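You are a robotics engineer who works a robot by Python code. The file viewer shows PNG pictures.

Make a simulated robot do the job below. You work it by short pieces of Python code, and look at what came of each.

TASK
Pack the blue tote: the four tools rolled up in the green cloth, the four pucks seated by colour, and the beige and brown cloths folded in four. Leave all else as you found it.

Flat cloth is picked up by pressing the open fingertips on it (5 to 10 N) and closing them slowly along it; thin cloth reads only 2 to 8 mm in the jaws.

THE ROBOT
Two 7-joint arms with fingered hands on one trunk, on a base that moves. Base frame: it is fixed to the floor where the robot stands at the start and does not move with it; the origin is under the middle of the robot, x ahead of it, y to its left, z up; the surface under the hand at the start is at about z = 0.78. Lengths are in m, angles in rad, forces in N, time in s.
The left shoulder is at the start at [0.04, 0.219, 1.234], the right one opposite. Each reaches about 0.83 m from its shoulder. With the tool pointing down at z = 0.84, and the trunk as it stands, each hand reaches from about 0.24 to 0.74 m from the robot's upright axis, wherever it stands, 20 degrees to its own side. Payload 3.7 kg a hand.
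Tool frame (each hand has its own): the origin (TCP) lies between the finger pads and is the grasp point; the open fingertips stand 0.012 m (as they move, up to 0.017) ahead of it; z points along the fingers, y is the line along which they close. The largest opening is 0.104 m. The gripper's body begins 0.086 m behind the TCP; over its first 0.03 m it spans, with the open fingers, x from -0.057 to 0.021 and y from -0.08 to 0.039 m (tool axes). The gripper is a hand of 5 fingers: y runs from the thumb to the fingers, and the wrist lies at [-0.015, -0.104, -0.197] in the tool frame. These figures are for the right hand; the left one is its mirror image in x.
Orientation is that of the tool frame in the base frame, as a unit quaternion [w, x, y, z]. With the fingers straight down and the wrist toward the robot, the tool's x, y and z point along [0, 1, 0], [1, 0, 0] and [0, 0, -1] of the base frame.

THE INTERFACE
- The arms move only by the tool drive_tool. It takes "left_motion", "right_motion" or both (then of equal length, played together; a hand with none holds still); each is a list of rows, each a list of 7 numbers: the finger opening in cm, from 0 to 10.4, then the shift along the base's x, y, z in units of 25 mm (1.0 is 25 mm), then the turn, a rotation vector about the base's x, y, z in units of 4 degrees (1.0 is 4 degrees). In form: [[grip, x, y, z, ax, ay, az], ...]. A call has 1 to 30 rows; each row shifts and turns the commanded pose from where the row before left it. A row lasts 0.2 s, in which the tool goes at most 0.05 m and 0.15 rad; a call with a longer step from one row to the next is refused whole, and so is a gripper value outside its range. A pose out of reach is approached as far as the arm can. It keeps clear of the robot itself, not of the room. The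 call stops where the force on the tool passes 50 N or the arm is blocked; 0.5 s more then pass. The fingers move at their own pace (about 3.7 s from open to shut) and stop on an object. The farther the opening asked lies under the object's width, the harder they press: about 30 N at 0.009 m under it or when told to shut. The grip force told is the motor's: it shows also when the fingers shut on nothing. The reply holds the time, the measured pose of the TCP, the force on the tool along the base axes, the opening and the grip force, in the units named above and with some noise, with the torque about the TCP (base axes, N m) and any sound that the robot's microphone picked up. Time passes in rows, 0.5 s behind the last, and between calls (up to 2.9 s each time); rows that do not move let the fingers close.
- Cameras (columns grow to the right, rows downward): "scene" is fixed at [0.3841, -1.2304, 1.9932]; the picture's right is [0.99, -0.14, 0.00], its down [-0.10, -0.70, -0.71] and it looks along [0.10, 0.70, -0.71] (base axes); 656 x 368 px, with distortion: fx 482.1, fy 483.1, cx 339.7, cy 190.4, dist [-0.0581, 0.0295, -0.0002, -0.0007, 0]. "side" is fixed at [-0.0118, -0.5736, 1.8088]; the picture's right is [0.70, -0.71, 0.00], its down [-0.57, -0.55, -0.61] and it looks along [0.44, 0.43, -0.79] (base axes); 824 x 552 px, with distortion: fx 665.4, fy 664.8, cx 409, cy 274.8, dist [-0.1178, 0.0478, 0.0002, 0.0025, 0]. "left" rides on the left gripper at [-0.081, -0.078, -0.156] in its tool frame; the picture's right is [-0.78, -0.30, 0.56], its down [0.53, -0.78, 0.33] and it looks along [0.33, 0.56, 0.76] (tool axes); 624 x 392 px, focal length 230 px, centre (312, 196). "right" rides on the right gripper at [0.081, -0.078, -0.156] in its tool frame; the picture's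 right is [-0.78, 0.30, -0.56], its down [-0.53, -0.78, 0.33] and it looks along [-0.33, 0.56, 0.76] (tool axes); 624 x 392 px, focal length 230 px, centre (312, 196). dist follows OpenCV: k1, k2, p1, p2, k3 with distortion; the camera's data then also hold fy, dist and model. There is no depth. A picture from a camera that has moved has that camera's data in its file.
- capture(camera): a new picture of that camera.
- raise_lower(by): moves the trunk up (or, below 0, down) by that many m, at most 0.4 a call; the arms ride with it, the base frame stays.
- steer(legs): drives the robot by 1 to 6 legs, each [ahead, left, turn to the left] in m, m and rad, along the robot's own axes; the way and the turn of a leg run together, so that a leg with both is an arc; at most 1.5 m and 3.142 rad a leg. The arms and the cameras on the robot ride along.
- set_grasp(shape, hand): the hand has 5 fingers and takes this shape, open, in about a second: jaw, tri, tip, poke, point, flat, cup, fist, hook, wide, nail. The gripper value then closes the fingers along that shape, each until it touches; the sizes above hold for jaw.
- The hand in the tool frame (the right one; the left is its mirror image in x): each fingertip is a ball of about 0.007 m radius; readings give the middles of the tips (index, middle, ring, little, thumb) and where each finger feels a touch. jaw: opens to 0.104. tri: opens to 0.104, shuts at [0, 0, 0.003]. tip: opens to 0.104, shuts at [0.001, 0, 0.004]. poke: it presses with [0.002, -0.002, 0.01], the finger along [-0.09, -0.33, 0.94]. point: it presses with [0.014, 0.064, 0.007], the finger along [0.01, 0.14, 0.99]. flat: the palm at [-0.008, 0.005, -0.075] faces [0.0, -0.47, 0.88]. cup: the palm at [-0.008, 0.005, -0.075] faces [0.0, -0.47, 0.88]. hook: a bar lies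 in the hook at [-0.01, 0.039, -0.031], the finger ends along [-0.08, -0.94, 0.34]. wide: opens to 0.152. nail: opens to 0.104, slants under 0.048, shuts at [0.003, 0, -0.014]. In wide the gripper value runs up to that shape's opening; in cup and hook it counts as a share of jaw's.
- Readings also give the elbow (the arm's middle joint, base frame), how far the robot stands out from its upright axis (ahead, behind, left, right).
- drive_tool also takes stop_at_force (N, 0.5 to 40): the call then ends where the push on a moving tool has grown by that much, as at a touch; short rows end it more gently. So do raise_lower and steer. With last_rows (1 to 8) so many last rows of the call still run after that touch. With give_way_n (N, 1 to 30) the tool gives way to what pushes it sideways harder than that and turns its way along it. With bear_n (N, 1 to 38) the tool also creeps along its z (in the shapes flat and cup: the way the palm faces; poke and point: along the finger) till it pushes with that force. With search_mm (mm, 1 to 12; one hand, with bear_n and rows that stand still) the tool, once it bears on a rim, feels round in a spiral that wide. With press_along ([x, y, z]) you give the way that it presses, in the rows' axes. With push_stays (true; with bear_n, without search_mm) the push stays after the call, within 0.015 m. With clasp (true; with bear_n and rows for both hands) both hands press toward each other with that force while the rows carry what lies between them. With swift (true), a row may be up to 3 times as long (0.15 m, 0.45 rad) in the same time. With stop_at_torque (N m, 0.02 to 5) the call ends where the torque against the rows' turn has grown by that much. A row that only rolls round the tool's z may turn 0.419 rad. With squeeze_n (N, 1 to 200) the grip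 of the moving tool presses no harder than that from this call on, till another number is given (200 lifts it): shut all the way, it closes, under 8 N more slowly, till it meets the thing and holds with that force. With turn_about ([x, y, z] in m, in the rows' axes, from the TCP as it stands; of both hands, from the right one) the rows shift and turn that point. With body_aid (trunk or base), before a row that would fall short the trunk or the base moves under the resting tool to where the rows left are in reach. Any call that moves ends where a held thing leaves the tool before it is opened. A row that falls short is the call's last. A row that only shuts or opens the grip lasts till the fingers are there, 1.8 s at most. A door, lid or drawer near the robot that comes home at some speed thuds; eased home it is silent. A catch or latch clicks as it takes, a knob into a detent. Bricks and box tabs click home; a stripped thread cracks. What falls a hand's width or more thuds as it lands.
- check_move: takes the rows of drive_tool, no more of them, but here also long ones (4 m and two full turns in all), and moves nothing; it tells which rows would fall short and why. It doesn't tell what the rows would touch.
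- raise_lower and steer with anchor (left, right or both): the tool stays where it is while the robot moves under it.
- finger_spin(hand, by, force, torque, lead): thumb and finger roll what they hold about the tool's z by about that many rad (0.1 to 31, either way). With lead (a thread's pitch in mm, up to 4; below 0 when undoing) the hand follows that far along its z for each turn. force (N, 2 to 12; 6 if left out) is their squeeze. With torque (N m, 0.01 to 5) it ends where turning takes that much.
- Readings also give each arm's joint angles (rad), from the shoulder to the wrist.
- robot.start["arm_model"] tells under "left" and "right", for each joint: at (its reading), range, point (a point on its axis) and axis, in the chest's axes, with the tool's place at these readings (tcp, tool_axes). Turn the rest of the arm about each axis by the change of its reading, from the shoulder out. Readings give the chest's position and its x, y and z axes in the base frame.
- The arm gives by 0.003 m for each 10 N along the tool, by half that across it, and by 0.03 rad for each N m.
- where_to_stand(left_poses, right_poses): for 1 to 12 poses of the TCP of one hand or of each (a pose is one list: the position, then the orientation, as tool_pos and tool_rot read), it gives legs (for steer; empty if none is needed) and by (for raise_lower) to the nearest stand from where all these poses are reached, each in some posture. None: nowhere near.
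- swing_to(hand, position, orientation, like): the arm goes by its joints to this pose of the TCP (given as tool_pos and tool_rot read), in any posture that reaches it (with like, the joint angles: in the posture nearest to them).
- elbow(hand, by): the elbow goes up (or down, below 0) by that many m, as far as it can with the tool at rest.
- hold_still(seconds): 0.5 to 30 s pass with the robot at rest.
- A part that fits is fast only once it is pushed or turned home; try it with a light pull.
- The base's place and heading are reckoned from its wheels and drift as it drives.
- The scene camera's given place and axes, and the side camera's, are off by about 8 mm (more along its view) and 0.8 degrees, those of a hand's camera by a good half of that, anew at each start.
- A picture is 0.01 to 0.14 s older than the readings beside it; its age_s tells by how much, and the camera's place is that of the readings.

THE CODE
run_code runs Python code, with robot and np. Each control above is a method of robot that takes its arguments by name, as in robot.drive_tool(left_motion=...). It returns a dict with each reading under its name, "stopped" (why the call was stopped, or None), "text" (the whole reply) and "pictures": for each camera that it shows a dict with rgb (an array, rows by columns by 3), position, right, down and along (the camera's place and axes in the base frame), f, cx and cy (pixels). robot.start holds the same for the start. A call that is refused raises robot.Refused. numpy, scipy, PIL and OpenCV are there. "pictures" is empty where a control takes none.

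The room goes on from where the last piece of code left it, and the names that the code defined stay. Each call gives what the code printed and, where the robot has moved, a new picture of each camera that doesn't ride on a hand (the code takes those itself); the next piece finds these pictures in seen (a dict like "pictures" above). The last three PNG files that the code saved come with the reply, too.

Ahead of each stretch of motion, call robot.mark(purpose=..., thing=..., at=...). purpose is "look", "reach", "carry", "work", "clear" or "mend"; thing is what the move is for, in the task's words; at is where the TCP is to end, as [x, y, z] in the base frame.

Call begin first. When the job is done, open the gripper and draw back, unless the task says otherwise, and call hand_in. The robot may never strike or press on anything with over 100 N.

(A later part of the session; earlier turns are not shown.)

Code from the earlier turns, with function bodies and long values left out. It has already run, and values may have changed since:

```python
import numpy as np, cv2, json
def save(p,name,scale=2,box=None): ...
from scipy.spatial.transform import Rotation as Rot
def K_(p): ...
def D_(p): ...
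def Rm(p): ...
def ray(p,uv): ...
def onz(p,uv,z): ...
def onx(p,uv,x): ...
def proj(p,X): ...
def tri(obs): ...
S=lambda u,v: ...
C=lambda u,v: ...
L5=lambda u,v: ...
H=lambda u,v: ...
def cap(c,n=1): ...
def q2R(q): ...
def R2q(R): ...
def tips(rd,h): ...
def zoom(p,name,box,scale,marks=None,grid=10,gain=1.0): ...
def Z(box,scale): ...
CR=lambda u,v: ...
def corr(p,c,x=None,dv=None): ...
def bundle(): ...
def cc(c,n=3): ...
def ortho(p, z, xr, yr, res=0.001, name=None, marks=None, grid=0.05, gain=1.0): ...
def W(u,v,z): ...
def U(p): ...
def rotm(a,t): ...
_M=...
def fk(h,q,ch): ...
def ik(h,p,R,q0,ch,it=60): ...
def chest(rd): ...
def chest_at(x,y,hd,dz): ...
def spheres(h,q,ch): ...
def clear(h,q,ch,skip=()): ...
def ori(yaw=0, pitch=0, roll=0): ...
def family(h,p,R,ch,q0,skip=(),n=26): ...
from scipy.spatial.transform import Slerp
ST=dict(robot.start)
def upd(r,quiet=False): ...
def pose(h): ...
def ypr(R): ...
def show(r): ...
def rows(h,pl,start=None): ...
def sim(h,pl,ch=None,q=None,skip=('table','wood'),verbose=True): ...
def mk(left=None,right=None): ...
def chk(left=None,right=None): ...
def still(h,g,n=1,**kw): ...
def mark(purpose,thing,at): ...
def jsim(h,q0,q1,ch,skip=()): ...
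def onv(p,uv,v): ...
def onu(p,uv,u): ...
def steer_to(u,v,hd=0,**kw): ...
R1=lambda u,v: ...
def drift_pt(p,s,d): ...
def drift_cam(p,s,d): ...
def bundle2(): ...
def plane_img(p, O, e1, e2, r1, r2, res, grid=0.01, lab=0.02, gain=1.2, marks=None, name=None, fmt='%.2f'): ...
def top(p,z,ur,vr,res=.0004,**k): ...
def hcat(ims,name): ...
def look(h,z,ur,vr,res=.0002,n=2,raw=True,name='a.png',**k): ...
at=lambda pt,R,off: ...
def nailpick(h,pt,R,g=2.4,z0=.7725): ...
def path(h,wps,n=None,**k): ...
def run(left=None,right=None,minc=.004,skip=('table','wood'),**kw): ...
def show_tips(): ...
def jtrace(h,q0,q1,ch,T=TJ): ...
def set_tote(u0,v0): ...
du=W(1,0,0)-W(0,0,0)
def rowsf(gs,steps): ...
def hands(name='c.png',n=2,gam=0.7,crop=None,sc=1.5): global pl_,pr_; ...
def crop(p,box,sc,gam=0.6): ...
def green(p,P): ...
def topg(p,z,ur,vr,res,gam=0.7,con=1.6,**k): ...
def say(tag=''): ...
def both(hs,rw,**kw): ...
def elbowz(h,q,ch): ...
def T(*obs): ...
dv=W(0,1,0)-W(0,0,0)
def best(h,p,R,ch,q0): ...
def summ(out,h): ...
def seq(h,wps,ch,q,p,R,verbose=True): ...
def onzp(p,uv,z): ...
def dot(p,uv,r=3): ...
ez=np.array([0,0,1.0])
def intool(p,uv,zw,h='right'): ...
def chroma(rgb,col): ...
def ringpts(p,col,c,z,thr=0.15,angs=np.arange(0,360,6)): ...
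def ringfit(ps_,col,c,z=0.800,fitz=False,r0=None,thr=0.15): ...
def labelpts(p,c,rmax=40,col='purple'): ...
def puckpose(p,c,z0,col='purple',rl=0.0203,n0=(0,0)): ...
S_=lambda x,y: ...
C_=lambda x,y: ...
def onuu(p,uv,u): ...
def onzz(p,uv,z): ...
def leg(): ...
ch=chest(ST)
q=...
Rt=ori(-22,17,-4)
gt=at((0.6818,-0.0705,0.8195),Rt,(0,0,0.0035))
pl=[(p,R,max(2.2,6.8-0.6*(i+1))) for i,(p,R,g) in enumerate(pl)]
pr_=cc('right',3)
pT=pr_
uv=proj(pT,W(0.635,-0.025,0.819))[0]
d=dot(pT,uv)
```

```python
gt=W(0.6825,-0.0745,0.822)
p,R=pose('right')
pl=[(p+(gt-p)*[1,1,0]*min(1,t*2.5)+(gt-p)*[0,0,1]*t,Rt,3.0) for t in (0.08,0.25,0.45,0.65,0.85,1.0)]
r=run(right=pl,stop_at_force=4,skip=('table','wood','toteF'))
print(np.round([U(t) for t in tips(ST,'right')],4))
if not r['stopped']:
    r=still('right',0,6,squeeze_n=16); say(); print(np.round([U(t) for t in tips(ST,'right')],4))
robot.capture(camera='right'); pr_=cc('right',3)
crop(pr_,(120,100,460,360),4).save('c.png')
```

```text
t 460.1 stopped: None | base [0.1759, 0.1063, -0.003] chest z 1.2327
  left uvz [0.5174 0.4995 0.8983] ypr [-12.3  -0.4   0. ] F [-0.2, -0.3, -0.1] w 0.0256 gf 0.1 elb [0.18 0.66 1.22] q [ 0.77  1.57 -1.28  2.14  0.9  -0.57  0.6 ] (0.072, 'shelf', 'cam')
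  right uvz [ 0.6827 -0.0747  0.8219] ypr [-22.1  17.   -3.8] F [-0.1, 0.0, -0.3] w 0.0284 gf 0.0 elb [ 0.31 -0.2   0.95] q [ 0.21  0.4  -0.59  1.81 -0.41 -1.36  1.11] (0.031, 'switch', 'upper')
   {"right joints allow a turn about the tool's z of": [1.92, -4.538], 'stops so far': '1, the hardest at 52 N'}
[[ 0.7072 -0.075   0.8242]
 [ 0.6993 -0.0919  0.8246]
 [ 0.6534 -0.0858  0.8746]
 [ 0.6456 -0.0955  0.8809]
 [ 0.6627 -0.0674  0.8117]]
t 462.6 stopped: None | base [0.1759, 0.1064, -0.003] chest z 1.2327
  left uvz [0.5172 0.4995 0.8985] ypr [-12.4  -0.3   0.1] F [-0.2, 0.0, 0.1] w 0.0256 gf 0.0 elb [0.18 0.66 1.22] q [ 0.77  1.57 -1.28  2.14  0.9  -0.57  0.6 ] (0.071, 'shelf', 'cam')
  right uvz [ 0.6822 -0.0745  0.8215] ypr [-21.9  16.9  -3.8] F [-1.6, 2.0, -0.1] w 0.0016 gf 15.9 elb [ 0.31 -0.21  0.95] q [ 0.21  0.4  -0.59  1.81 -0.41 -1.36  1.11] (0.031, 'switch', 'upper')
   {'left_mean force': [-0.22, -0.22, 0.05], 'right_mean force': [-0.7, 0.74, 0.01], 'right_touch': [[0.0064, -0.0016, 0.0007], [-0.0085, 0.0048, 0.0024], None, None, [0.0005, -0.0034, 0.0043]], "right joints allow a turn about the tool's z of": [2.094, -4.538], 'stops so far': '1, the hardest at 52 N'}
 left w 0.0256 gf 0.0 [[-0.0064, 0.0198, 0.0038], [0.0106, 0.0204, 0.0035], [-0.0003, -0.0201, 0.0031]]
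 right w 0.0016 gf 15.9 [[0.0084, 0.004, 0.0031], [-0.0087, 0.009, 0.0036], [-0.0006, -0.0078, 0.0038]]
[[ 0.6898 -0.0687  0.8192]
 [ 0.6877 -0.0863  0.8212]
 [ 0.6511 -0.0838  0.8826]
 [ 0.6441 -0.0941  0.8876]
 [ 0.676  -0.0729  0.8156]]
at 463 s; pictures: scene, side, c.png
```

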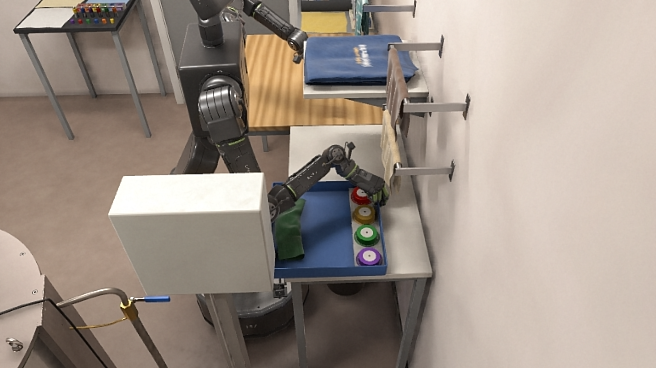

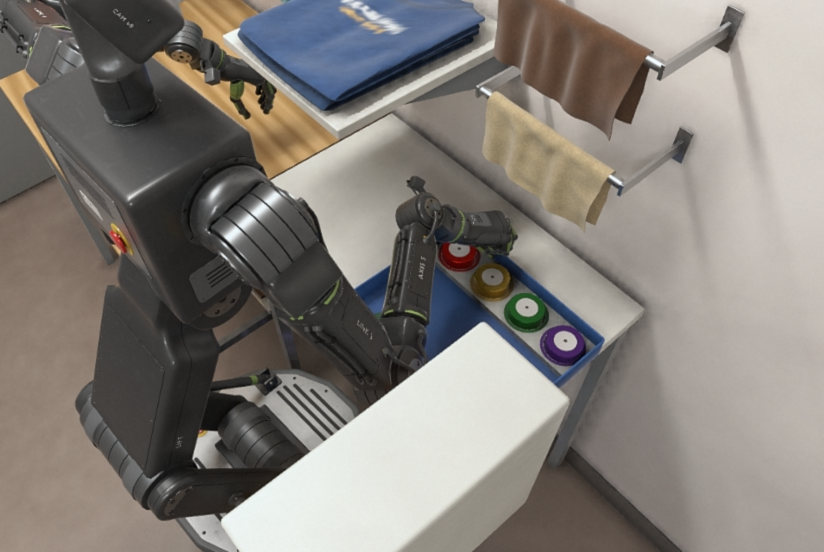

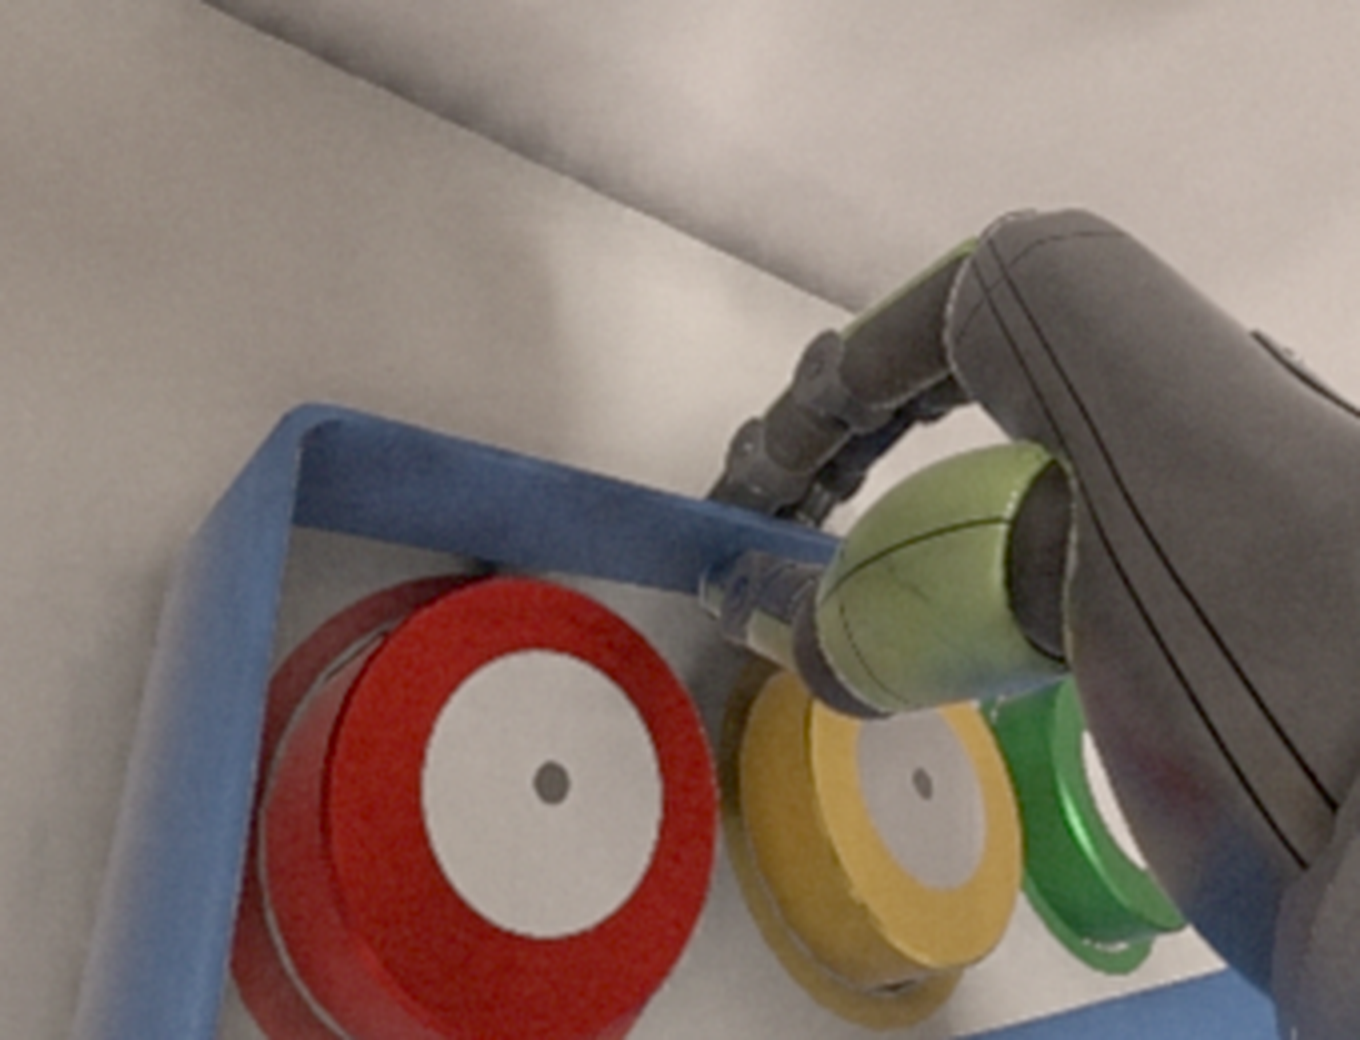

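```python
p,R=pose('right'); D=0.070*du+0.0445*dv
mark('mend','blue tote',p+D)
pl=path('right',[(p+0.6*D,R,0)],n=9)
r=run(right=pl,stop_at_force=22,skip=('table','wood','toteF','toteL','toteN'))
say()
def pucks(h='right',guess=None,z=0.819):
    robot.capture(camera=h); p_=cc(h,3); o={}
    for k,g in guess.items():
        uv=proj(p_,W(*g,z))[0]
        if 8<uv[0]<616 and 8<uv[1]<384:
            d=dot(p_,uv,5); o[k]=onzp(p_,d,z)[:2].round(4)
    return p_,o
G0={'red':np.array([0.6358,-0.025]),'yellow':np.array([0.634,-0.115]),'green':np.array([0.6325,-0.205])}
mv=U(pose('right')[0]-p)[:2]
pr_,o=pucks('right',{k:g+mv for k,g in G0.items()}); print(mv,o)
crop(pr_,(120,100,460,360),3).save('c.png')
```

```text
t 465.2 stopped: None | base [0.176, 0.1064, -0.003] chest z 1.2328
  left uvz [0.517  0.4989 0.8988] ypr [-12.4  -0.3   0.1] F [-0.3, -0.1, 0.2] w 0.0256 gf 0.0 elb [0.18 0.66 1.22] q [ 0.77  1.57 -1.28  2.14  0.9  -0.57  0.6 ] (0.071, 'shelf', 'cam')
  right uvz [ 0.7224 -0.0515  0.8213] ypr [-22.1  16.8  -4.2] F [-9.0, -4.1, -0.1] w 0.0006 gf 16.0 elb [ 0.35 -0.17  0.95] q [ 0.33  0.3  -0.61  1.64 -0.42 -1.34  1.09] (0.044, 'toteF', 'hand')
   {'right_touch': [[0.005, -0.0017, 0.0008], [-0.01, 0.0034, 0.0028], None, None, [-0.0015, -0.0049, 0.0047]], "right joints allow a turn about the tool's z of": [2.443, -4.189], 'stops so far': '1, the hardest at 52 N'}
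 left w 0.0256 gf 0.0 [[-0.0064, 0.0198, 0.0038], [0.0106, 0.0204, 0.0035], [-0.0003, -0.0201, 0.0031]]
 right w 0.0006 gf 16.0 [[0.0072, 0.0024, 0.0027], [-0.0087, 0.0076, 0.004], [-0.0034, -0.009, 0.0031]]
[0.0402 0.023 ] {'red': array([ 0.6769, -0.0059]), 'yellow': array([ 0.6735, -0.0957]), 'green': array([ 0.6711, -0.1778])}
at 465 s; pictures: scene, side, c.png
```

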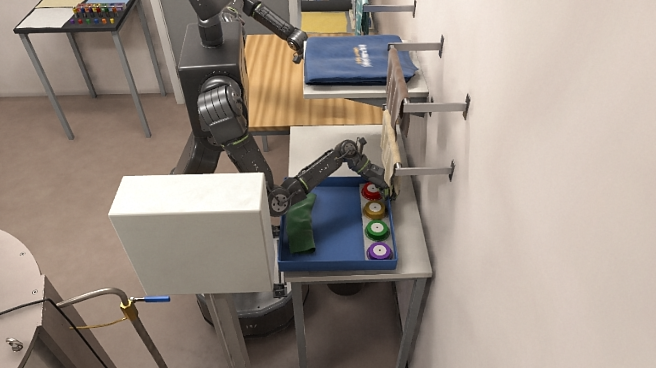

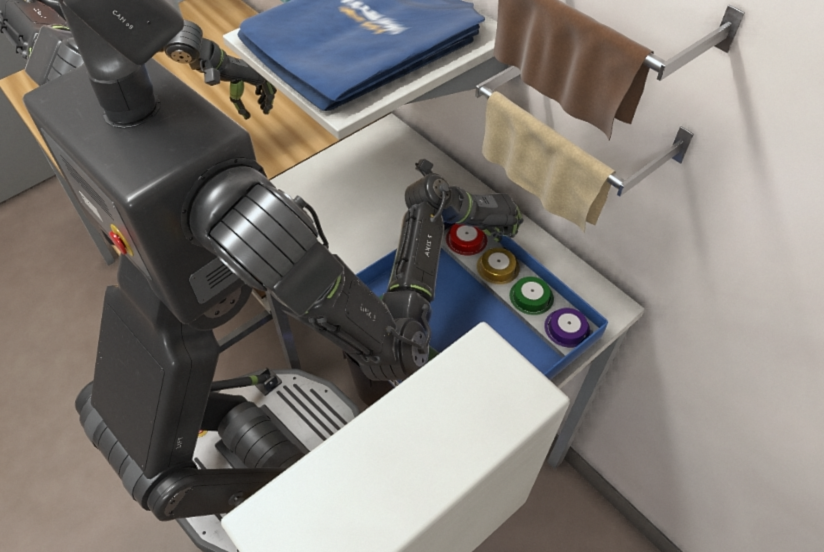

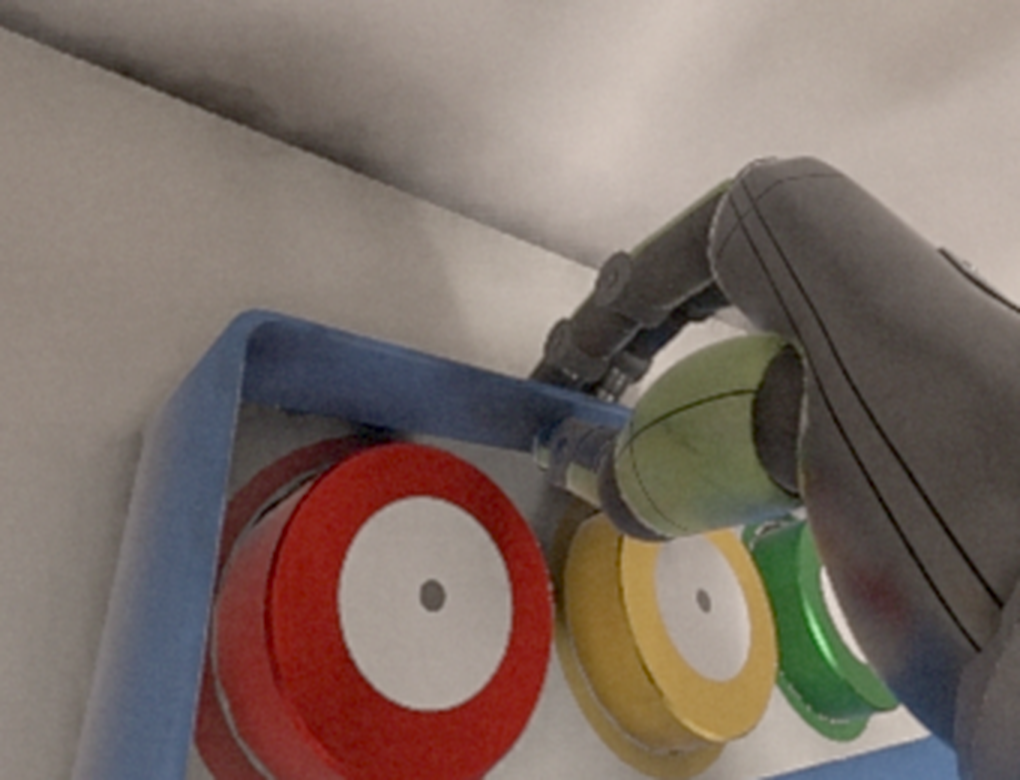

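```python
p,R=pose('right'); D=0.030*du+0.0275*dv
pl=path('right',[(p+D,R,0)],n=7)
r=run(right=pl,stop_at_force=22,skip=('table','wood','toteF','toteL','toteN'))
pr_,o=pucks('right',{'red':(0.706,0.019),'yellow':(0.705,-0.071)}); print(o)
p,R=pose('right'); b=-0.002*du-0.002*dv
mark('clear','blue tote',p+0.035*ez)
pl=[(p+b,R,0.8),(p+b,R,1.6),(p+b,R,2.4),(p+b+0.004*ez,R,2.6),(p+b+0.015*ez,ori(-22,19,-4),2.6),(p+b+0.03*ez-0.004*du,ori(-22,23,-4),2.6),(p+b+0.042*ez-0.02*du,ori(-21,27,-3),2.6)]
r=run(right=pl,skip=('table','wood','toteF','toteL','toteN'))
pr_,o=pucks('right',{'red':(0.706,0.019),'yellow':(0.705,-0.071)}); print(o)
ps=cc('side',3); pc=cc('scene',4)
for k,v in (('red',0.0269),('yellow',-0.063),('green',-0.1539),('purple',-0.2439)):
    uv=proj(ps,W(0.706,v,0.817))[0]; print(k,onzp(ps,dot(ps,uv,5),0.817).round(4),'orig',0.706,v)
crop(pr_,(120,100,460,360),3).save('c.png')
set_tote(0.576,-0.116)
```

```text
t 467.6 stopped: None | base [0.1759, 0.1063, -0.003] chest z 1.2325
  left uvz [0.517  0.4987 0.8988] ypr [-12.4  -0.3   0.1] F [-0.1, -0.4, -0.1] w 0.0256 gf 0.1 elb [0.18 0.66 1.22] q [ 0.77  1.57 -1.28  2.14  0.9  -0.57  0.6 ] (0.07, 'shelf', 'cam')
  right uvz [ 0.7524 -0.0252  0.8212] ypr [-22.1  16.8  -4.2] F [-7.9, -6.4, 0.2] w 0.0008 gf 15.9 elb [ 0.37 -0.14  0.96] q [ 0.44  0.22 -0.64  1.48 -0.43 -1.32  1.1 ] (0.03, 'beige', 'wrist')
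   {'right_touch': [[0.0046, -0.0019, 0.0011], [-0.0104, 0.0041, 0.003], None, None, [-0.0005, -0.0055, 0.0038]], "right joints allow a turn about the tool's z of": [1.745, -2.967], 'stops so far': '1, the hardest at 52 N'}
{'red': array([0.704 , 0.0185]), 'yellow': array([ 0.7037, -0.0706])}
t 470.2 stopped: None | base [0.1759, 0.1063, -0.003] chest z 1.2327
  left uvz [0.5177 0.4994 0.898 ] ypr [-12.3  -0.4   0. ] F [-0.1, 0.0, 0.0] w 0.0256 gf 0.1 elb [0.18 0.66 1.22] q [ 0.77  1.57 -1.28  2.14  0.9  -0.57  0.6 ] (0.071, 'shelf', 'cam')
  right uvz [ 0.7328 -0.0214  0.8642] ypr [-21.1  27.2  -2.7] F [0.1, -0.1, 0.0] w 0.0256 gf 0.0 elb [ 0.35 -0.16  0.95] q [ 0.34  0.27 -0.68  1.7  -0.6  -1.34  1.16] (0.033, 'beige', 'hand')
   {"right joints allow a turn about the tool's z of": [1.396, -4.712], 'stops so far': '1, the hardest at 52 N'}
{'red': array([0.7063, 0.0195]), 'yellow': array([ 0.7046, -0.0702])}
red [0.7046 0.0258 0.817 ] orig 0.706 0.0269
yellow [ 0.7034 -0.064   0.817 ] orig 0.706 -0.063
green [ 0.7018 -0.1534  0.817 ] orig 0.706 -0.1539
purple [ 0.7008 -0.2453  0.817 ] orig 0.706 -0.2439
at 470 s; pictures: scene, side, c.png
```

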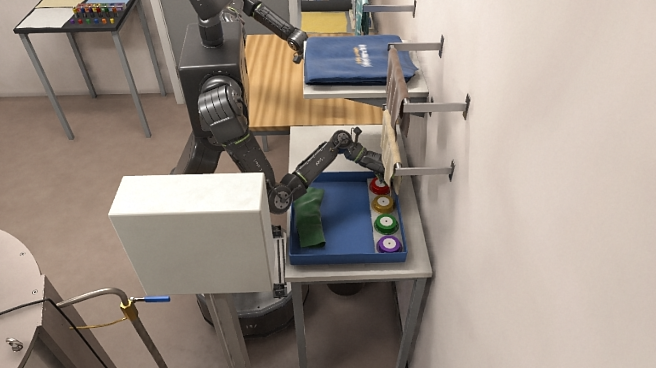

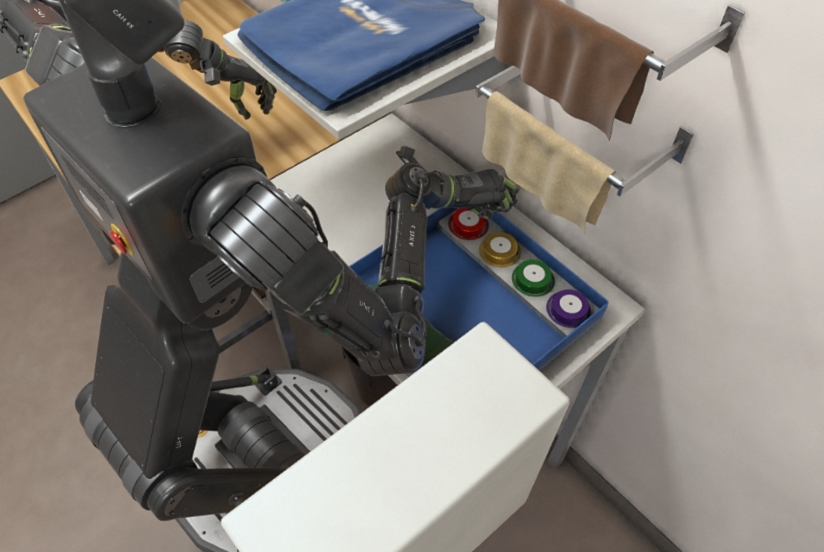

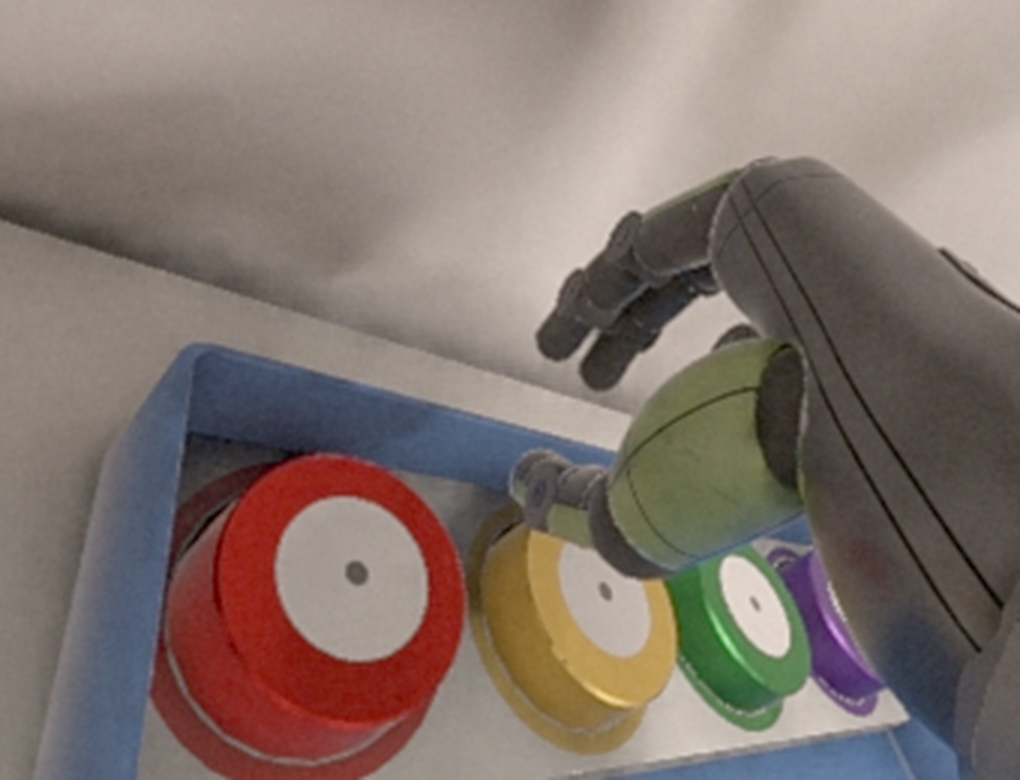

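```python
import copy
def ik2(h,p,R,q0,ch):
    rg=_M[h]['rg']; old=rg[1,0]; rg[1,0]=max(old,0.17-0.38*q0[0]-0.03) if q0[0]<1.4 else old
    q,e=ik(h,p,R,q0,ch); rg[1,0]=old
    return q,e
def hh(ql,qr,ch):
    A=spheres('left',ql,ch); B=spheres('right',qr,ch)
    a=np.array([s[0] for s in A]); b=np.array([s[0] for s in B]); d=np.linalg.norm(a[:,None]-b[None],axis=2)-np.array([s[1] for s in A])[:,None]-np.array([s[1] for s in B])[None]
    i,j=np.unravel_index(d.argmin(),d.shape); return round(float(d[i,j]),3),A[i][2],B[j][2]
def body(h,q,ch):
    S=[s for s in spheres(h,q,ch) if s[2]!='upper']; P=(np.array([s[0] for s in S])-ch[0])@ch[1]; rr=np.array([s[1] for s in S])
    d1=np.linalg.norm(np.maximum(np.maximum(np.array([-.15,-.15,-.25])-P,P-np.array([.13,.15,.08])),0),axis=1)-rr
    d2=np.linalg.norm(np.maximum(np.maximum(np.array([-.08,-.09,.08])-P,P-np.array([.13,.09,.40])),0),axis=1)-rr
    return round(float(min(d1.min(),d2.min())),3)
def sim2(pls,ch,qs,tag='',skip=('wood',),verbose=True):
    qs={h:np.array(q) for h,q in qs.items()}; w={h:(9,) for h in qs}; em={h:0 for h in qs}; wh=(9,); bd={h:9 for h in qs}; lm={h:9 for h in qs}
    n=max(len(x) for x in pls.values())
    for i in range(n):
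        for h in pls:
            p,R,g=pls[h][min(i,len(pls[h])-1)]; qs[h],e=ik2(h,p,R,qs[h],ch); em[h]=max(em[h],e); c=clear(h,qs[h],ch,skip)
            if c[0]<w[h][0]: w[h]=c+(i,)
            bd[h]=min(bd[h],body(h,qs[h],ch)); rg=_M[h]['rg']; lm[h]=min(lm[h],np.minimum(qs[h]-rg[:,0],rg[:,1]-qs[h]).min())
        x=hh(qs['left'],qs['right'],ch)
        if x[0]<wh[0]: wh=x+(i,)
    if verbose:
        print(tag,n,'hh',wh)
        for h in pls: print('    ',h[0],w[h],'err %.3f body %.3f lim %.2f'%(em[h],bd[h],lm[h]),'elb',U(fk(h,qs[h],ch)[2][3]).round(2),qs[h].round(2))
    return qs
def path2(wl,wr,start=None,n=None,**k):
    s=start or {'left':None,'right':None}
    m=n or max(len(path('left',wl,start=s['left'],**k)),len(path('right',wr,start=s['right'],**k)))
    for _ in range(3):
        a=path('left',wl,n=m,start=s['left'],**k); b=path('right',wr,n=m,start=s['right'],**k)
        if len(a)==len(b): break
        m=max(len(a),len(b))
    return {'left':a,'right':b}
from scipy.interpolate import PchipInterpolator
def pairpath(wps,start,v=0.033,w=0.12,ease=True):
    # wps: list of {'left':(p,R,g),'right':(p,R,g)}; same timing for both hands
    H=('left','right'); P={h:[start[h][0]]+[x[h][0] for x in wps] for h in H}; RR={h:[start[h][1]]+[x[h][1] for x in wps] for h in H}
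    c=[max(max(np.linalg.norm(P[h][i+1]-P[h][i])/v,Rot.from_matrix(RR[h][i+1]@RR[h][i].T).magnitude()/w,1e-3) for h in H) for i in range(len(wps))]
    s=np.r_[0,np.cumsum(c)]; n=max(1,int(np.ceil(s[-1]*(1.25 if ease else 1)))); t=np.arange(1,n+1)/n
    if ease and n>3:
        a=.2; t=np.where(t<a,t*t/(2*a*(1-a)),np.where(t>1-a,1-(1-t)**2/(2*a*(1-a)),(t-a/2)/(1-a)))
    t=np.clip(t*s[-1],0,s[-1]); o={}
    for h in H:
        ps_=np.array(P[h]); pp=PchipInterpolator(s,ps_)(t) if len(wps)>1 else ps_[0]+(ps_[1]-ps_[0])*(t/s[-1])[:,None]
        Rr_=Slerp(s,Rot.from_matrix(np.array(RR[h])))(t).as_matrix(); gg=[wps[min(len(wps),max(1,int(np.searchsorted(s,x-1e-9))))-1][h][2] for x in t]
        o[h]=list(zip(pp,Rr_,gg))
    return o
def PR(u,v,z,pitch,sep=0.172,yl=-12,yr=12,g=0,dul=0,dzl=0,dpl=0,rl=0):
    return {'left':(W(u+dul,v+sep/2,z+dzl),ori(yl,pitch+dpl,-rl),g),'right':(W(u,v-sep/2,z),ori(yr,pitch,rl),g)}
def runseq(bu,bv,segs,dz=0,qs=None):
    b=W(bu,bv,0); ch=chest_at(b[0],b[1],-0.003,dz); qs=qs or {h:np.array(ST[h+'_joint angles']) for h in ('left','right')}
    print('BASE',bu,bv,dz)
    for tag,w in segs:
        st={h:fk(h,qs[h],ch)[:2] for h in qs}
        qs=sim2(pairpath(w,st),ch,qs,tag)
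    return qs
vc=-0.138
def segs(bu,bv):
    return [('up',[{'left':(W(0.36,0.33,1.05),ori(-20,15),3),'right':(W(0.53,-0.09,1.0),ori(-15,35),3)},{'left':(W(0.38,0.15,1.30),ori(-20,30),3),'right':(W(0.53,-0.16,1.25),ori(0,42),3)},PR(0.55,vc+.02,1.39,35,sep=0.2),PR(0.665,vc,1.385,30)]),
     ('off',[PR(0.62,vc,1.41,32),PR(0.53,vc+0.01,1.40,40)]),
     ('down',[PR(0.42,vc+0.07,1.30,42,dul=-0.02),PR(0.41,vc+0.115,1.15,38,dul=-0.03),PR(0.42,vc+0.12,1.02,38,dul=-0.02),PR(0.52,vc+0.125,0.975,42),PR(0.655,vc+0.125,0.965,42)]),
     ('lay',[PR(0.63,vc+0.125,0.90,35,dzl=0.015),PR(0.575,vc+0.125,0.845,27,dzl=0.025),PR(0.53,vc+0.125,0.82,20,dzl=0.035)])]
for bu,bv in ((0.0,0.07),(-0.04,0.04)): runseq(bu,bv,segs(bu,bv))
```

```text
BASE 0.0 0.07 0
up 34 hh (0.018, 'cam', 'cam', 32)
     l (0.027, 'shelf', 'knuckle', 11) err 0.020 body 0.042 lim 0.03 elb [0.28 0.18 1.39] [ 2.12 -0.37 -1.57  0.39  1.33 -0.96  0.65]
     r (-0.057, 'wbox', 'upper', 22) err 0.000 body 0.075 lim 0.15 elb [ 0.34 -0.29  1.25] [ 1.55  0.56 -0.27  1.22  0.74 -1.51 -0.02]
off 6 hh (0.019, 'cam', 'cam', 0)
     l (0.091, 'brown', 'knuckle', 0) err 0.000 body 0.094 lim 0.08 elb [0.25 0.3  1.46] [ 2.36  0.02 -1.66  1.45  1.06 -1.15  1.42]
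     r (-0.059, 'wbox', 'upper', 5) err 0.000 body 0.233 lim 0.28 elb [ 0.31 -0.33  1.2 ] [ 1.33  0.71 -0.06  1.88  0.85 -1.72  0.24]
down 28 hh (0.024, 'cam', 'cam', 0)
     l (-0.011, 'shelf', 'fore', 27) err 0.000 body 0.008 lim 0.03 elb [0.34 0.29 1.26] [ 1.71 -0.04 -2.53  1.37 -0.01 -0.97  2.53]
     r (-0.06, 'wbox', 'upper', 0) err 0.059 body 0.073 lim 0.03 elb [ 0.18 -0.22  0.95] [ 0.33  0.27 -0.14  1.66  0.26 -0.57  0.06]
lay 8 hh (0.019, 'cam', 'cam', 6)
     l (-0.008, 'shelf', 'fore', 0) err 0.000 body 0.168 lim 0.03 elb [0.34 0.29 1.24] [ 1.65 -0.05 -2.53  1.62  0.23 -0.96  2.41]
     r (0.019, 'beige', 'knuckle', 0) err 0.000 body 0.087 lim 0.66 elb [ 0.09 -0.22  0.93] [ 0.03  0.26 -0.15  1.79  0.19 -0.79  0.09]
BASE -0.04 0.04 0
up 33 hh (0.022, 'cam', 'cam', 30)
     l (0.049, 'shelf', 'knuckle', 9) err 0.008 body 0.088 lim 0.03 elb [0.24 0.15 1.37] [ 2.08 -0.37 -1.57  0.25  1.39 -0.88  0.49]
     r (-0.05, 'wbox', 'upper', 22) err 0.000 body 0.075 lim 0.31 elb [ 0.31 -0.28  1.26] [ 1.61  0.43 -0.28  1.04  0.64 -1.42 -0.07]
off 6 hh (0.019, 'cam', 'cam', 2)
     l (0.09, 'brown', 'knuckle', 0) err 0.000 body 0.099 lim 0.06 elb [0.22 0.28 1.45] [ 2.33  0.07 -1.72  1.39  1.06 -1.04  1.35]
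     r (-0.056, 'wbox', 'upper', 5) err 0.000 body 0.219 lim 0.33 elb [ 0.29 -0.33  1.2 ] [ 1.36  0.58 -0.12  1.79  0.72 -1.67  0.2 ]
down 28 hh (0.024, 'cam', 'cam', 0)
     l (0.007, 'shelf', 'fore', 27) err 0.000 body 0.050 lim 0.06 elb [0.3  0.29 1.23] [ 1.61  0.07 -2.39  1.21 -0.13 -0.81  2.43]
     r (-0.06, 'wbox', 'upper', 3) err 0.032 body 0.080 lim 0.03 elb [ 0.19 -0.27  0.99] [ 0.53  0.38 -0.44  1.47  0.04 -0.5   0.51]
lay 8 hh (0.019, 'cam', 'cam', 6)
     l (0.01, 'shelf', 'fore', 0) err 0.000 body 0.178 lim 0.10 elb [0.3  0.3  1.23] [ 1.61  0.07 -2.47  1.51  0.18 -0.83  2.29]
     r (-0.024, 'wbox', 'upper', 7) err 0.000 body 0.124 lim 0.78 elb [ 0.12 -0.3   0.96] [ 0.26  0.44 -0.5   1.65  0.08 -0.75  0.52]
at 470 s; pictures: none, as the robot has not moved
```

```python
def PR(u,v,z,pitch,sep=0.172,yl=-15,rl=-22,yr=-4,rr=-14,g=0,dul=0,dzl=0,dpl=0):
    return {'left':(W(u+dul,v+sep/2,z+dzl),ori(yl,pitch+dpl,rl),g),'right':(W(u,v-sep/2,z),ori(yr,pitch,rr),g)}
def runseq(bu,bv,segs,dz=0,qs=None,hd=0):
    b=W(bu,bv,0); ch=chest_at(b[0],b[1],-0.003+np.radians(hd),dz); qs=qs or {h:np.array(ST[h+'_joint angles']) for h in ('left','right')}
    print('BASE',bu,bv,dz,hd)
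    for tag,w in segs:
        if tag=='steer':
            b=W(w[0],w[1],0); ch=chest_at(b[0],b[1],-0.003+np.radians(hd),dz); print('steer',w,[ (U(fk(h,qs[h],ch)[0]).round(3),clear(h,qs[h],ch,('wood',))) for h in qs]); continue
        st={h:fk(h,qs[h],ch)[:2] for h in qs}
        qs=sim2(pairpath(w,st),ch,qs,tag)
    return qs
def segsB(b2):
    return [('up',[{'left':(W(0.38,0.36,1.02),ori(-20,15),3),'right':(W(0.56,-0.06,0.98),ori(-20,35,-8),3)},{'left':(W(0.38,0.20,1.30),ori(-20,25,-10),3),'right':(W(0.56,-0.14,1.25),ori(-10,42,-12),3)},PR(0.57,vc+.02,1.39,35,sep=0.2),PR(0.665,vc,1.385,30)]),
     ('off',[PR(0.62,vc,1.41,32),PR(0.56,vc,1.40,36)]),
     ('steer',b2),
     ('down',[PR(0.40,vc+0.08,1.28,40),PR(0.39,vc+0.11,1.15,38),PR(0.40,vc+0.12,1.02,38),PR(0.52,vc+0.125,0.975,40),PR(0.655,vc+0.125,0.965,40)]),
     ('lay',[PR(0.63,vc+0.125,0.90,35,dzl=0.015),PR(0.575,vc+0.125,0.845,27,dzl=0.025),PR(0.53,vc+0.125,0.82,20,dzl=0.035)])]
for bu,bv,hd,b2 in ((0.07,0.12,0,(-0.04,0.12)),(0.04,0.11,-10,(-0.04,0.11))): runseq(bu,bv,segsB(b2),hd=hd)
```

```text
BASE 0.07 0.12 0 0
up 35 hh (0.029, 'cam', 'cam', 33)
     l (-0.025, 'shelf', 'knuckle', 11) err 0.052 body 0.004 lim 0.03 elb [0.34 0.31 1.43] [ 2.25 -0.1  -1.8   0.98  1.63 -0.64  1.05]
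     r (-0.019, 'shelf', 'cam', 12) err 0.000 body 0.064 lim 0.03 elb [ 0.44 -0.05  1.24] [ 1.52 -0.08  0.45  1.61 -0.53 -1.73 -0.64]
off 5 hh (0.029, 'cam', 'cam', 0)
     l (0.075, 'rb4', 'knuckle', 0) err 0.000 body 0.078 lim 0.32 elb [0.28 0.35 1.49] [ 2.54  0.04 -1.89  1.5   1.29 -0.61  1.69]
     r (0.046, 'shelf', 'upper', 4) err 0.000 body 0.163 lim 0.03 elb [ 0.44 -0.04  1.25] [ 1.56 -0.13  0.45  2.   -0.59 -1.98 -0.83]
steer (-0.04, 0.12) [(array([ 0.45 , -0.052,  1.4  ]), (0.2, 'shelf', 'hand')), (array([ 0.45 , -0.224,  1.4  ]), (0.098, 'shelf', 'upper'))]
down 26 hh (0.031, 'cam', 'cam', 0)
     l (0.012, 'shelf', 'fore', 24) err 0.000 body 0.078 lim 0.03 elb [0.3  0.37 1.18] [ 1.43  0.08 -2.12  0.95 -0.81 -0.4   2.97]
     r (0.02, 'beige', 'knuckle', 25) err 0.048 body 0.057 lim 0.03 elb [ 0.19 -0.17  0.98] [ 0.54  0.31 -0.44  1.48 -0.53 -0.88  0.81]
lay 8 hh (0.033, 'cam', 'cam', 0)
     l (0.016, 'shelf', 'fore', 0) err 0.000 body 0.171 lim 0.03 elb [0.3  0.38 1.19] [ 1.49  0.09 -2.37  1.33 -0.28 -0.51  2.74]
     r (0.022, 'beige', 'knuckle', 0) err 0.000 body 0.106 lim 0.71 elb [ 0.11 -0.2   0.95] [ 0.24  0.37 -0.46  1.65 -0.38 -1.04  0.74]
BASE 0.04 0.11 0 -10
up 34 hh (0.029, 'cam', 'cam', 32)
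     l (-0.02, 'shelf', 'knuckle', 10) err 0.047 body 0.023 lim 0.03 elb [0.35 0.32 1.43] [ 2.25  0.11 -1.87  1.09  1.55 -0.66  1.11]
     r (-0.027, 'shelf', 'cam', 11) err 0.000 body 0.056 lim 0.11 elb [ 0.36 -0.21  1.24] [ 1.51  0.25 -0.26  1.33  0.15 -1.63  0.02]
off 5 hh (0.029, 'cam', 'cam', 0)
     l (0.075, 'rb4', 'knuckle', 0) err 0.000 body 0.120 lim 0.46 elb [0.3  0.36 1.48] [ 2.5   0.22 -1.93  1.58  1.23 -0.7   1.67]
     r (0.031, 'wbox', 'upper', 4) err 0.000 body 0.199 lim 0.10 elb [ 0.35 -0.24  1.21] [ 1.42  0.33 -0.18  1.81  0.2  -1.91  0.04]
steer (-0.04, 0.11) [(array([ 0.48 , -0.052,  1.4  ]), (0.191, 'brown', 'knuckle')), (array([ 0.48 , -0.224,  1.4  ]), (0.031, 'wbox', 'upper'))]
down 27 hh (0.031, 'cam', 'cam', 0)
     l (-0.015, 'shelf', 'fore', 26) err 0.000 body 0.079 lim 0.05 elb [0.33 0.38 1.22] [ 1.55  0.32 -2.3   1.22 -0.66 -0.59  2.96]
     r (-0.06, 'wbox', 'upper', 7) err 0.015 body 0.071 lim 0.03 elb [ 0.22 -0.23  1.06] [ 0.93  0.34 -1.12  1.27 -0.38 -0.97  1.24]
lay 8 hh (0.033, 'cam', 'cam', 0)
     l (-0.013, 'shelf', 'fore', 0) err 0.000 body 0.201 lim 0.04 elb [0.33 0.37 1.21] [ 1.55  0.3  -2.45  1.53 -0.31 -0.65  2.8 ]
     r (0.017, 'wbox', 'upper', 7) err 0.000 body 0.150 lim 0.74 elb [ 0.16 -0.25  1.02] [ 0.7   0.46 -1.18  1.48 -0.19 -1.12  1.16]
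at 470 s; pictures: none, as the robot has not moved
```

```python
def swivel(h,q,ch,by):
    p,R,pts,_=fk(h,q,ch); z0=pts[3][2]; qq=q.copy()
    for _ in range(60):
        pp,RR,pts,axs=fk(h,qq,ch); J=np.vstack([np.cross(axs,pp-pts).T,axs.T]); nv=np.linalg.svd(J)[2][-1]
        dzz=fk(h,qq+1e-3*nv,ch)[2][3][2]-pts[3][2]; nv=nv*np.sign(dzz)*np.sign(by)
        if abs(dzz)<1.2e-5: break
        q2,e=ik2(h,p,R,qq+0.06*nv,ch); z=fk(h,q2,ch)[2][3][2]
        if e>1e-3 or (z-pts[3][2])*np.sign(by)<2e-4: break
        qq=q2
        if abs(z-z0)>=abs(by): break
    return qq
def runseq(bu,bv,segs,dz=0,qs=None,hd=0):
    b=W(bu,bv,0); ch=chest_at(b[0],b[1],-0.003+np.radians(hd),dz); qs=dict(qs or {h:np.array(ST[h+'_joint angles']) for h in ('left','right')})
    print('BASE',bu,bv,dz,hd)
    for tag,w in segs:
        if tag=='elbow':
            qs[w[0]]=swivel(w[0],qs[w[0]],ch,w[1]); print('  elbow',w,U(fk(w[0],qs[w[0]],ch)[2][3]).round(2),qs[w[0]].round(2)); continue
        st={h:fk(h,qs[h],ch)[:2] for h in qs}
        qs=sim2(pairpath(w,st),ch,qs,tag)
    return qs
def LR(l,r): return {'left':(W(*l[:3]),ori(*l[3:6]),3),'right':(W(*r[:3]),ori(*r[3:6]),3)}
def segsC(el=-0.3):
    return [('up',[LR((0.45,0.50,1.08,-18,20,0),(0.57,-0.10,1.0,-15,35,-8)),LR((0.50,0.44,1.33,-20,32,-10),(0.58,-0.18,1.2,-8,40,-12)),LR((0.56,0.2,1.385,-20,32,-18),(0.60,-0.21,1.35,-4,36,-14)),PR(0.665,vc,1.385,30)]),
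     ('off',[PR(0.62,vc,1.41,32),PR(0.54,vc+0.01,1.40,36)]),
     ('down1',[PR(0.45,vc+0.04,1.30,38),PR(0.41,vc+0.08,1.17,34),PR(0.41,vc+0.10,1.04,30)]),
     ('elbow',('left',el)),
     ('down2',[PR(0.45,vc+0.115,0.99,34),PR(0.54,vc+0.125,0.975,38),PR(0.655,vc+0.125,0.965,38)]),
     ('lay',[PR(0.63,vc+0.125,0.90,35,dzl=0.015),PR(0.575,vc+0.125,0.845,27,dzl=0.025),PR(0.53,vc+0.125,0.82,20,dzl=0.035)])]
for bu,bv,hd in ((-0.01,0.11,0),(-0.01,0.11,-6)): runseq(bu,bv,segsC(),hd=hd)
```

```text
BASE -0.01 0.11 0 0
up 38 hh (0.031, 'cam', 'cam', 37)
     l (0.062, 'rb4', 'knuckle', 36) err 0.003 body 0.103 lim 0.03 elb [0.28 0.22 1.37] [ 2.05 -0.37 -1.57  0.24  1.84 -0.73  0.38]
     r (-0.012, 'wbox', 'upper', 17) err 0.000 body 0.076 lim 0.32 elb [ 0.34 -0.23  1.25] [ 1.56  0.51 -0.41  1.27  0.29 -1.56  0.11]
off 6 hh (0.03, 'cam', 'cam', 1)
     l (0.072, 'rb4', 'knuckle', 0) err 0.000 body 0.108 lim 0.10 elb [0.23 0.34 1.47] [ 2.41  0.04 -1.89  1.33  1.36 -0.55  1.47]
     r (0.005, 'wbox', 'upper', 5) err 0.000 body 0.227 lim 0.11 elb [ 0.32 -0.27  1.22] [ 1.45  0.65 -0.3   1.84  0.36 -1.89  0.21]
down1 16 hh (0.031, 'cam', 'cam', 0)
     l (0.008, 'shelf', 'knuckle', 12) err 0.000 body 0.087 lim 0.23 elb [0.31 0.41 1.31] [ 1.85  0.24 -2.2   2.23  0.02 -1.15  2.44]
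     r (-0.06, 'wbox', 'upper', 4) err 0.049 body 0.081 lim 0.03 elb [ 0.15 -0.3   1.  ] [ 0.3   0.71 -0.57  2.48 -0.27 -1.72  0.79]
  elbow ('left', -0.3) [0.21 0.43 1.01] [ 0.7   0.34 -1.1   2.23  0.05 -1.2   1.13]
down2 11 hh (0.029, 'cam', 'cam', 3)
     l (0.035, 'shelf', 'knuckle', 0) err 0.000 body 0.089 lim 0.29 elb [0.27 0.4  1.06] [ 0.96  0.21 -1.16  1.16  0.14 -0.27  1.11]
     r (-0.031, 'wbox', 'upper', 2) err 0.000 body 0.078 lim 0.04 elb [ 0.23 -0.23  1.01] [ 0.59  0.48 -0.68  1.61 -0.43 -1.07  0.97]
lay 8 hh (0.033, 'cam', 'cam', 0)
     l (0.051, 'shelf', 'wrist', 0) err 0.000 body 0.131 lim 0.61 elb [0.22 0.43 1.02] [ 0.76  0.33 -1.25  1.48  0.21 -0.57  1.14]
     r (0.013, 'switch', 'elbow', 0) err 0.000 body 0.130 lim 0.76 elb [ 0.15 -0.25  0.97] [ 0.29  0.55 -0.72  1.75 -0.35 -1.18  1.  ]
BASE -0.01 0.11 0 -6
up 38 hh (0.029, 'cam', 'cam', 37)
     l (0.063, 'rb4', 'knuckle', 36) err 0.000 body 0.141 lim 0.23 elb [0.33 0.25 1.34] [ 1.88 -0.17 -0.99  0.59  1.04 -0.92  0.59]
     r (-0.001, 'wbox', 'upper', 17) err 0.000 body 0.075 lim 0.38 elb [ 0.32 -0.23  1.26] [ 1.6   0.37 -0.44  1.15  0.27 -1.48  0.11]
off 6 hh (0.029, 'cam', 'cam', 0)
     l (0.073, 'rb4', 'knuckle', 0) err 0.000 body 0.142 lim 0.26 elb [0.34 0.34 1.32] [ 1.83  0.11 -1.06  1.44  0.81 -1.19  1.13]
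     r (0.008, 'wbox', 'upper', 5) err 0.000 body 0.210 lim 0.18 elb [ 0.3  -0.27  1.22] [ 1.47  0.51 -0.34  1.77  0.33 -1.83  0.21]
down1 16 hh (0.031, 'cam', 'cam', 0)
     l (0.008, 'shelf', 'knuckle', 12) err 0.000 body 0.078 lim 0.16 elb [0.3  0.47 1.12] [ 1.13  0.55 -1.52  2.31  0.01 -1.24  1.67]
     r (-0.06, 'wbox', 'upper', 6) err 0.031 body 0.077 lim 0.03 elb [ 0.13 -0.3   1.01] [ 0.41  0.68 -0.68  2.48 -0.23 -1.7   0.79]
  elbow ('left', -0.3) [0.13 0.34 0.93] [ 0.25  0.08 -0.66  2.31 -0.   -1.25  0.58]
down2 11 hh (0.03, 'cam', 'cam', 3)
     l (0.035, 'shelf', 'knuckle', 0) err 0.000 body 0.001 lim 0.22 elb [0.25 0.37 1.  ] [ 0.69  0.19 -0.68  1.3   0.43 -0.41  0.43]
     r (-0.032, 'wbox', 'upper', 0) err 0.000 body 0.076 lim 0.04 elb [ 0.22 -0.22  1.01] [ 0.69  0.39 -0.8   1.51 -0.42 -1.03  0.99]
lay 8 hh (0.033, 'cam', 'cam', 0)
     l (0.052, 'brk1b', 'knuckle', 0) err 0.000 body 0.070 lim 0.59 elb [0.17 0.38 0.95] [ 0.38  0.21 -0.65  1.58  0.29 -0.7   0.53]
     r (0.02, 'beige', 'knuckle', 0) err 0.000 body 0.120 lim 0.79 elb [ 0.15 -0.25  0.98] [ 0.41  0.48 -0.84  1.67 -0.33 -1.15  0.98]
at 470 s; pictures: none, as the robot has not moved
```

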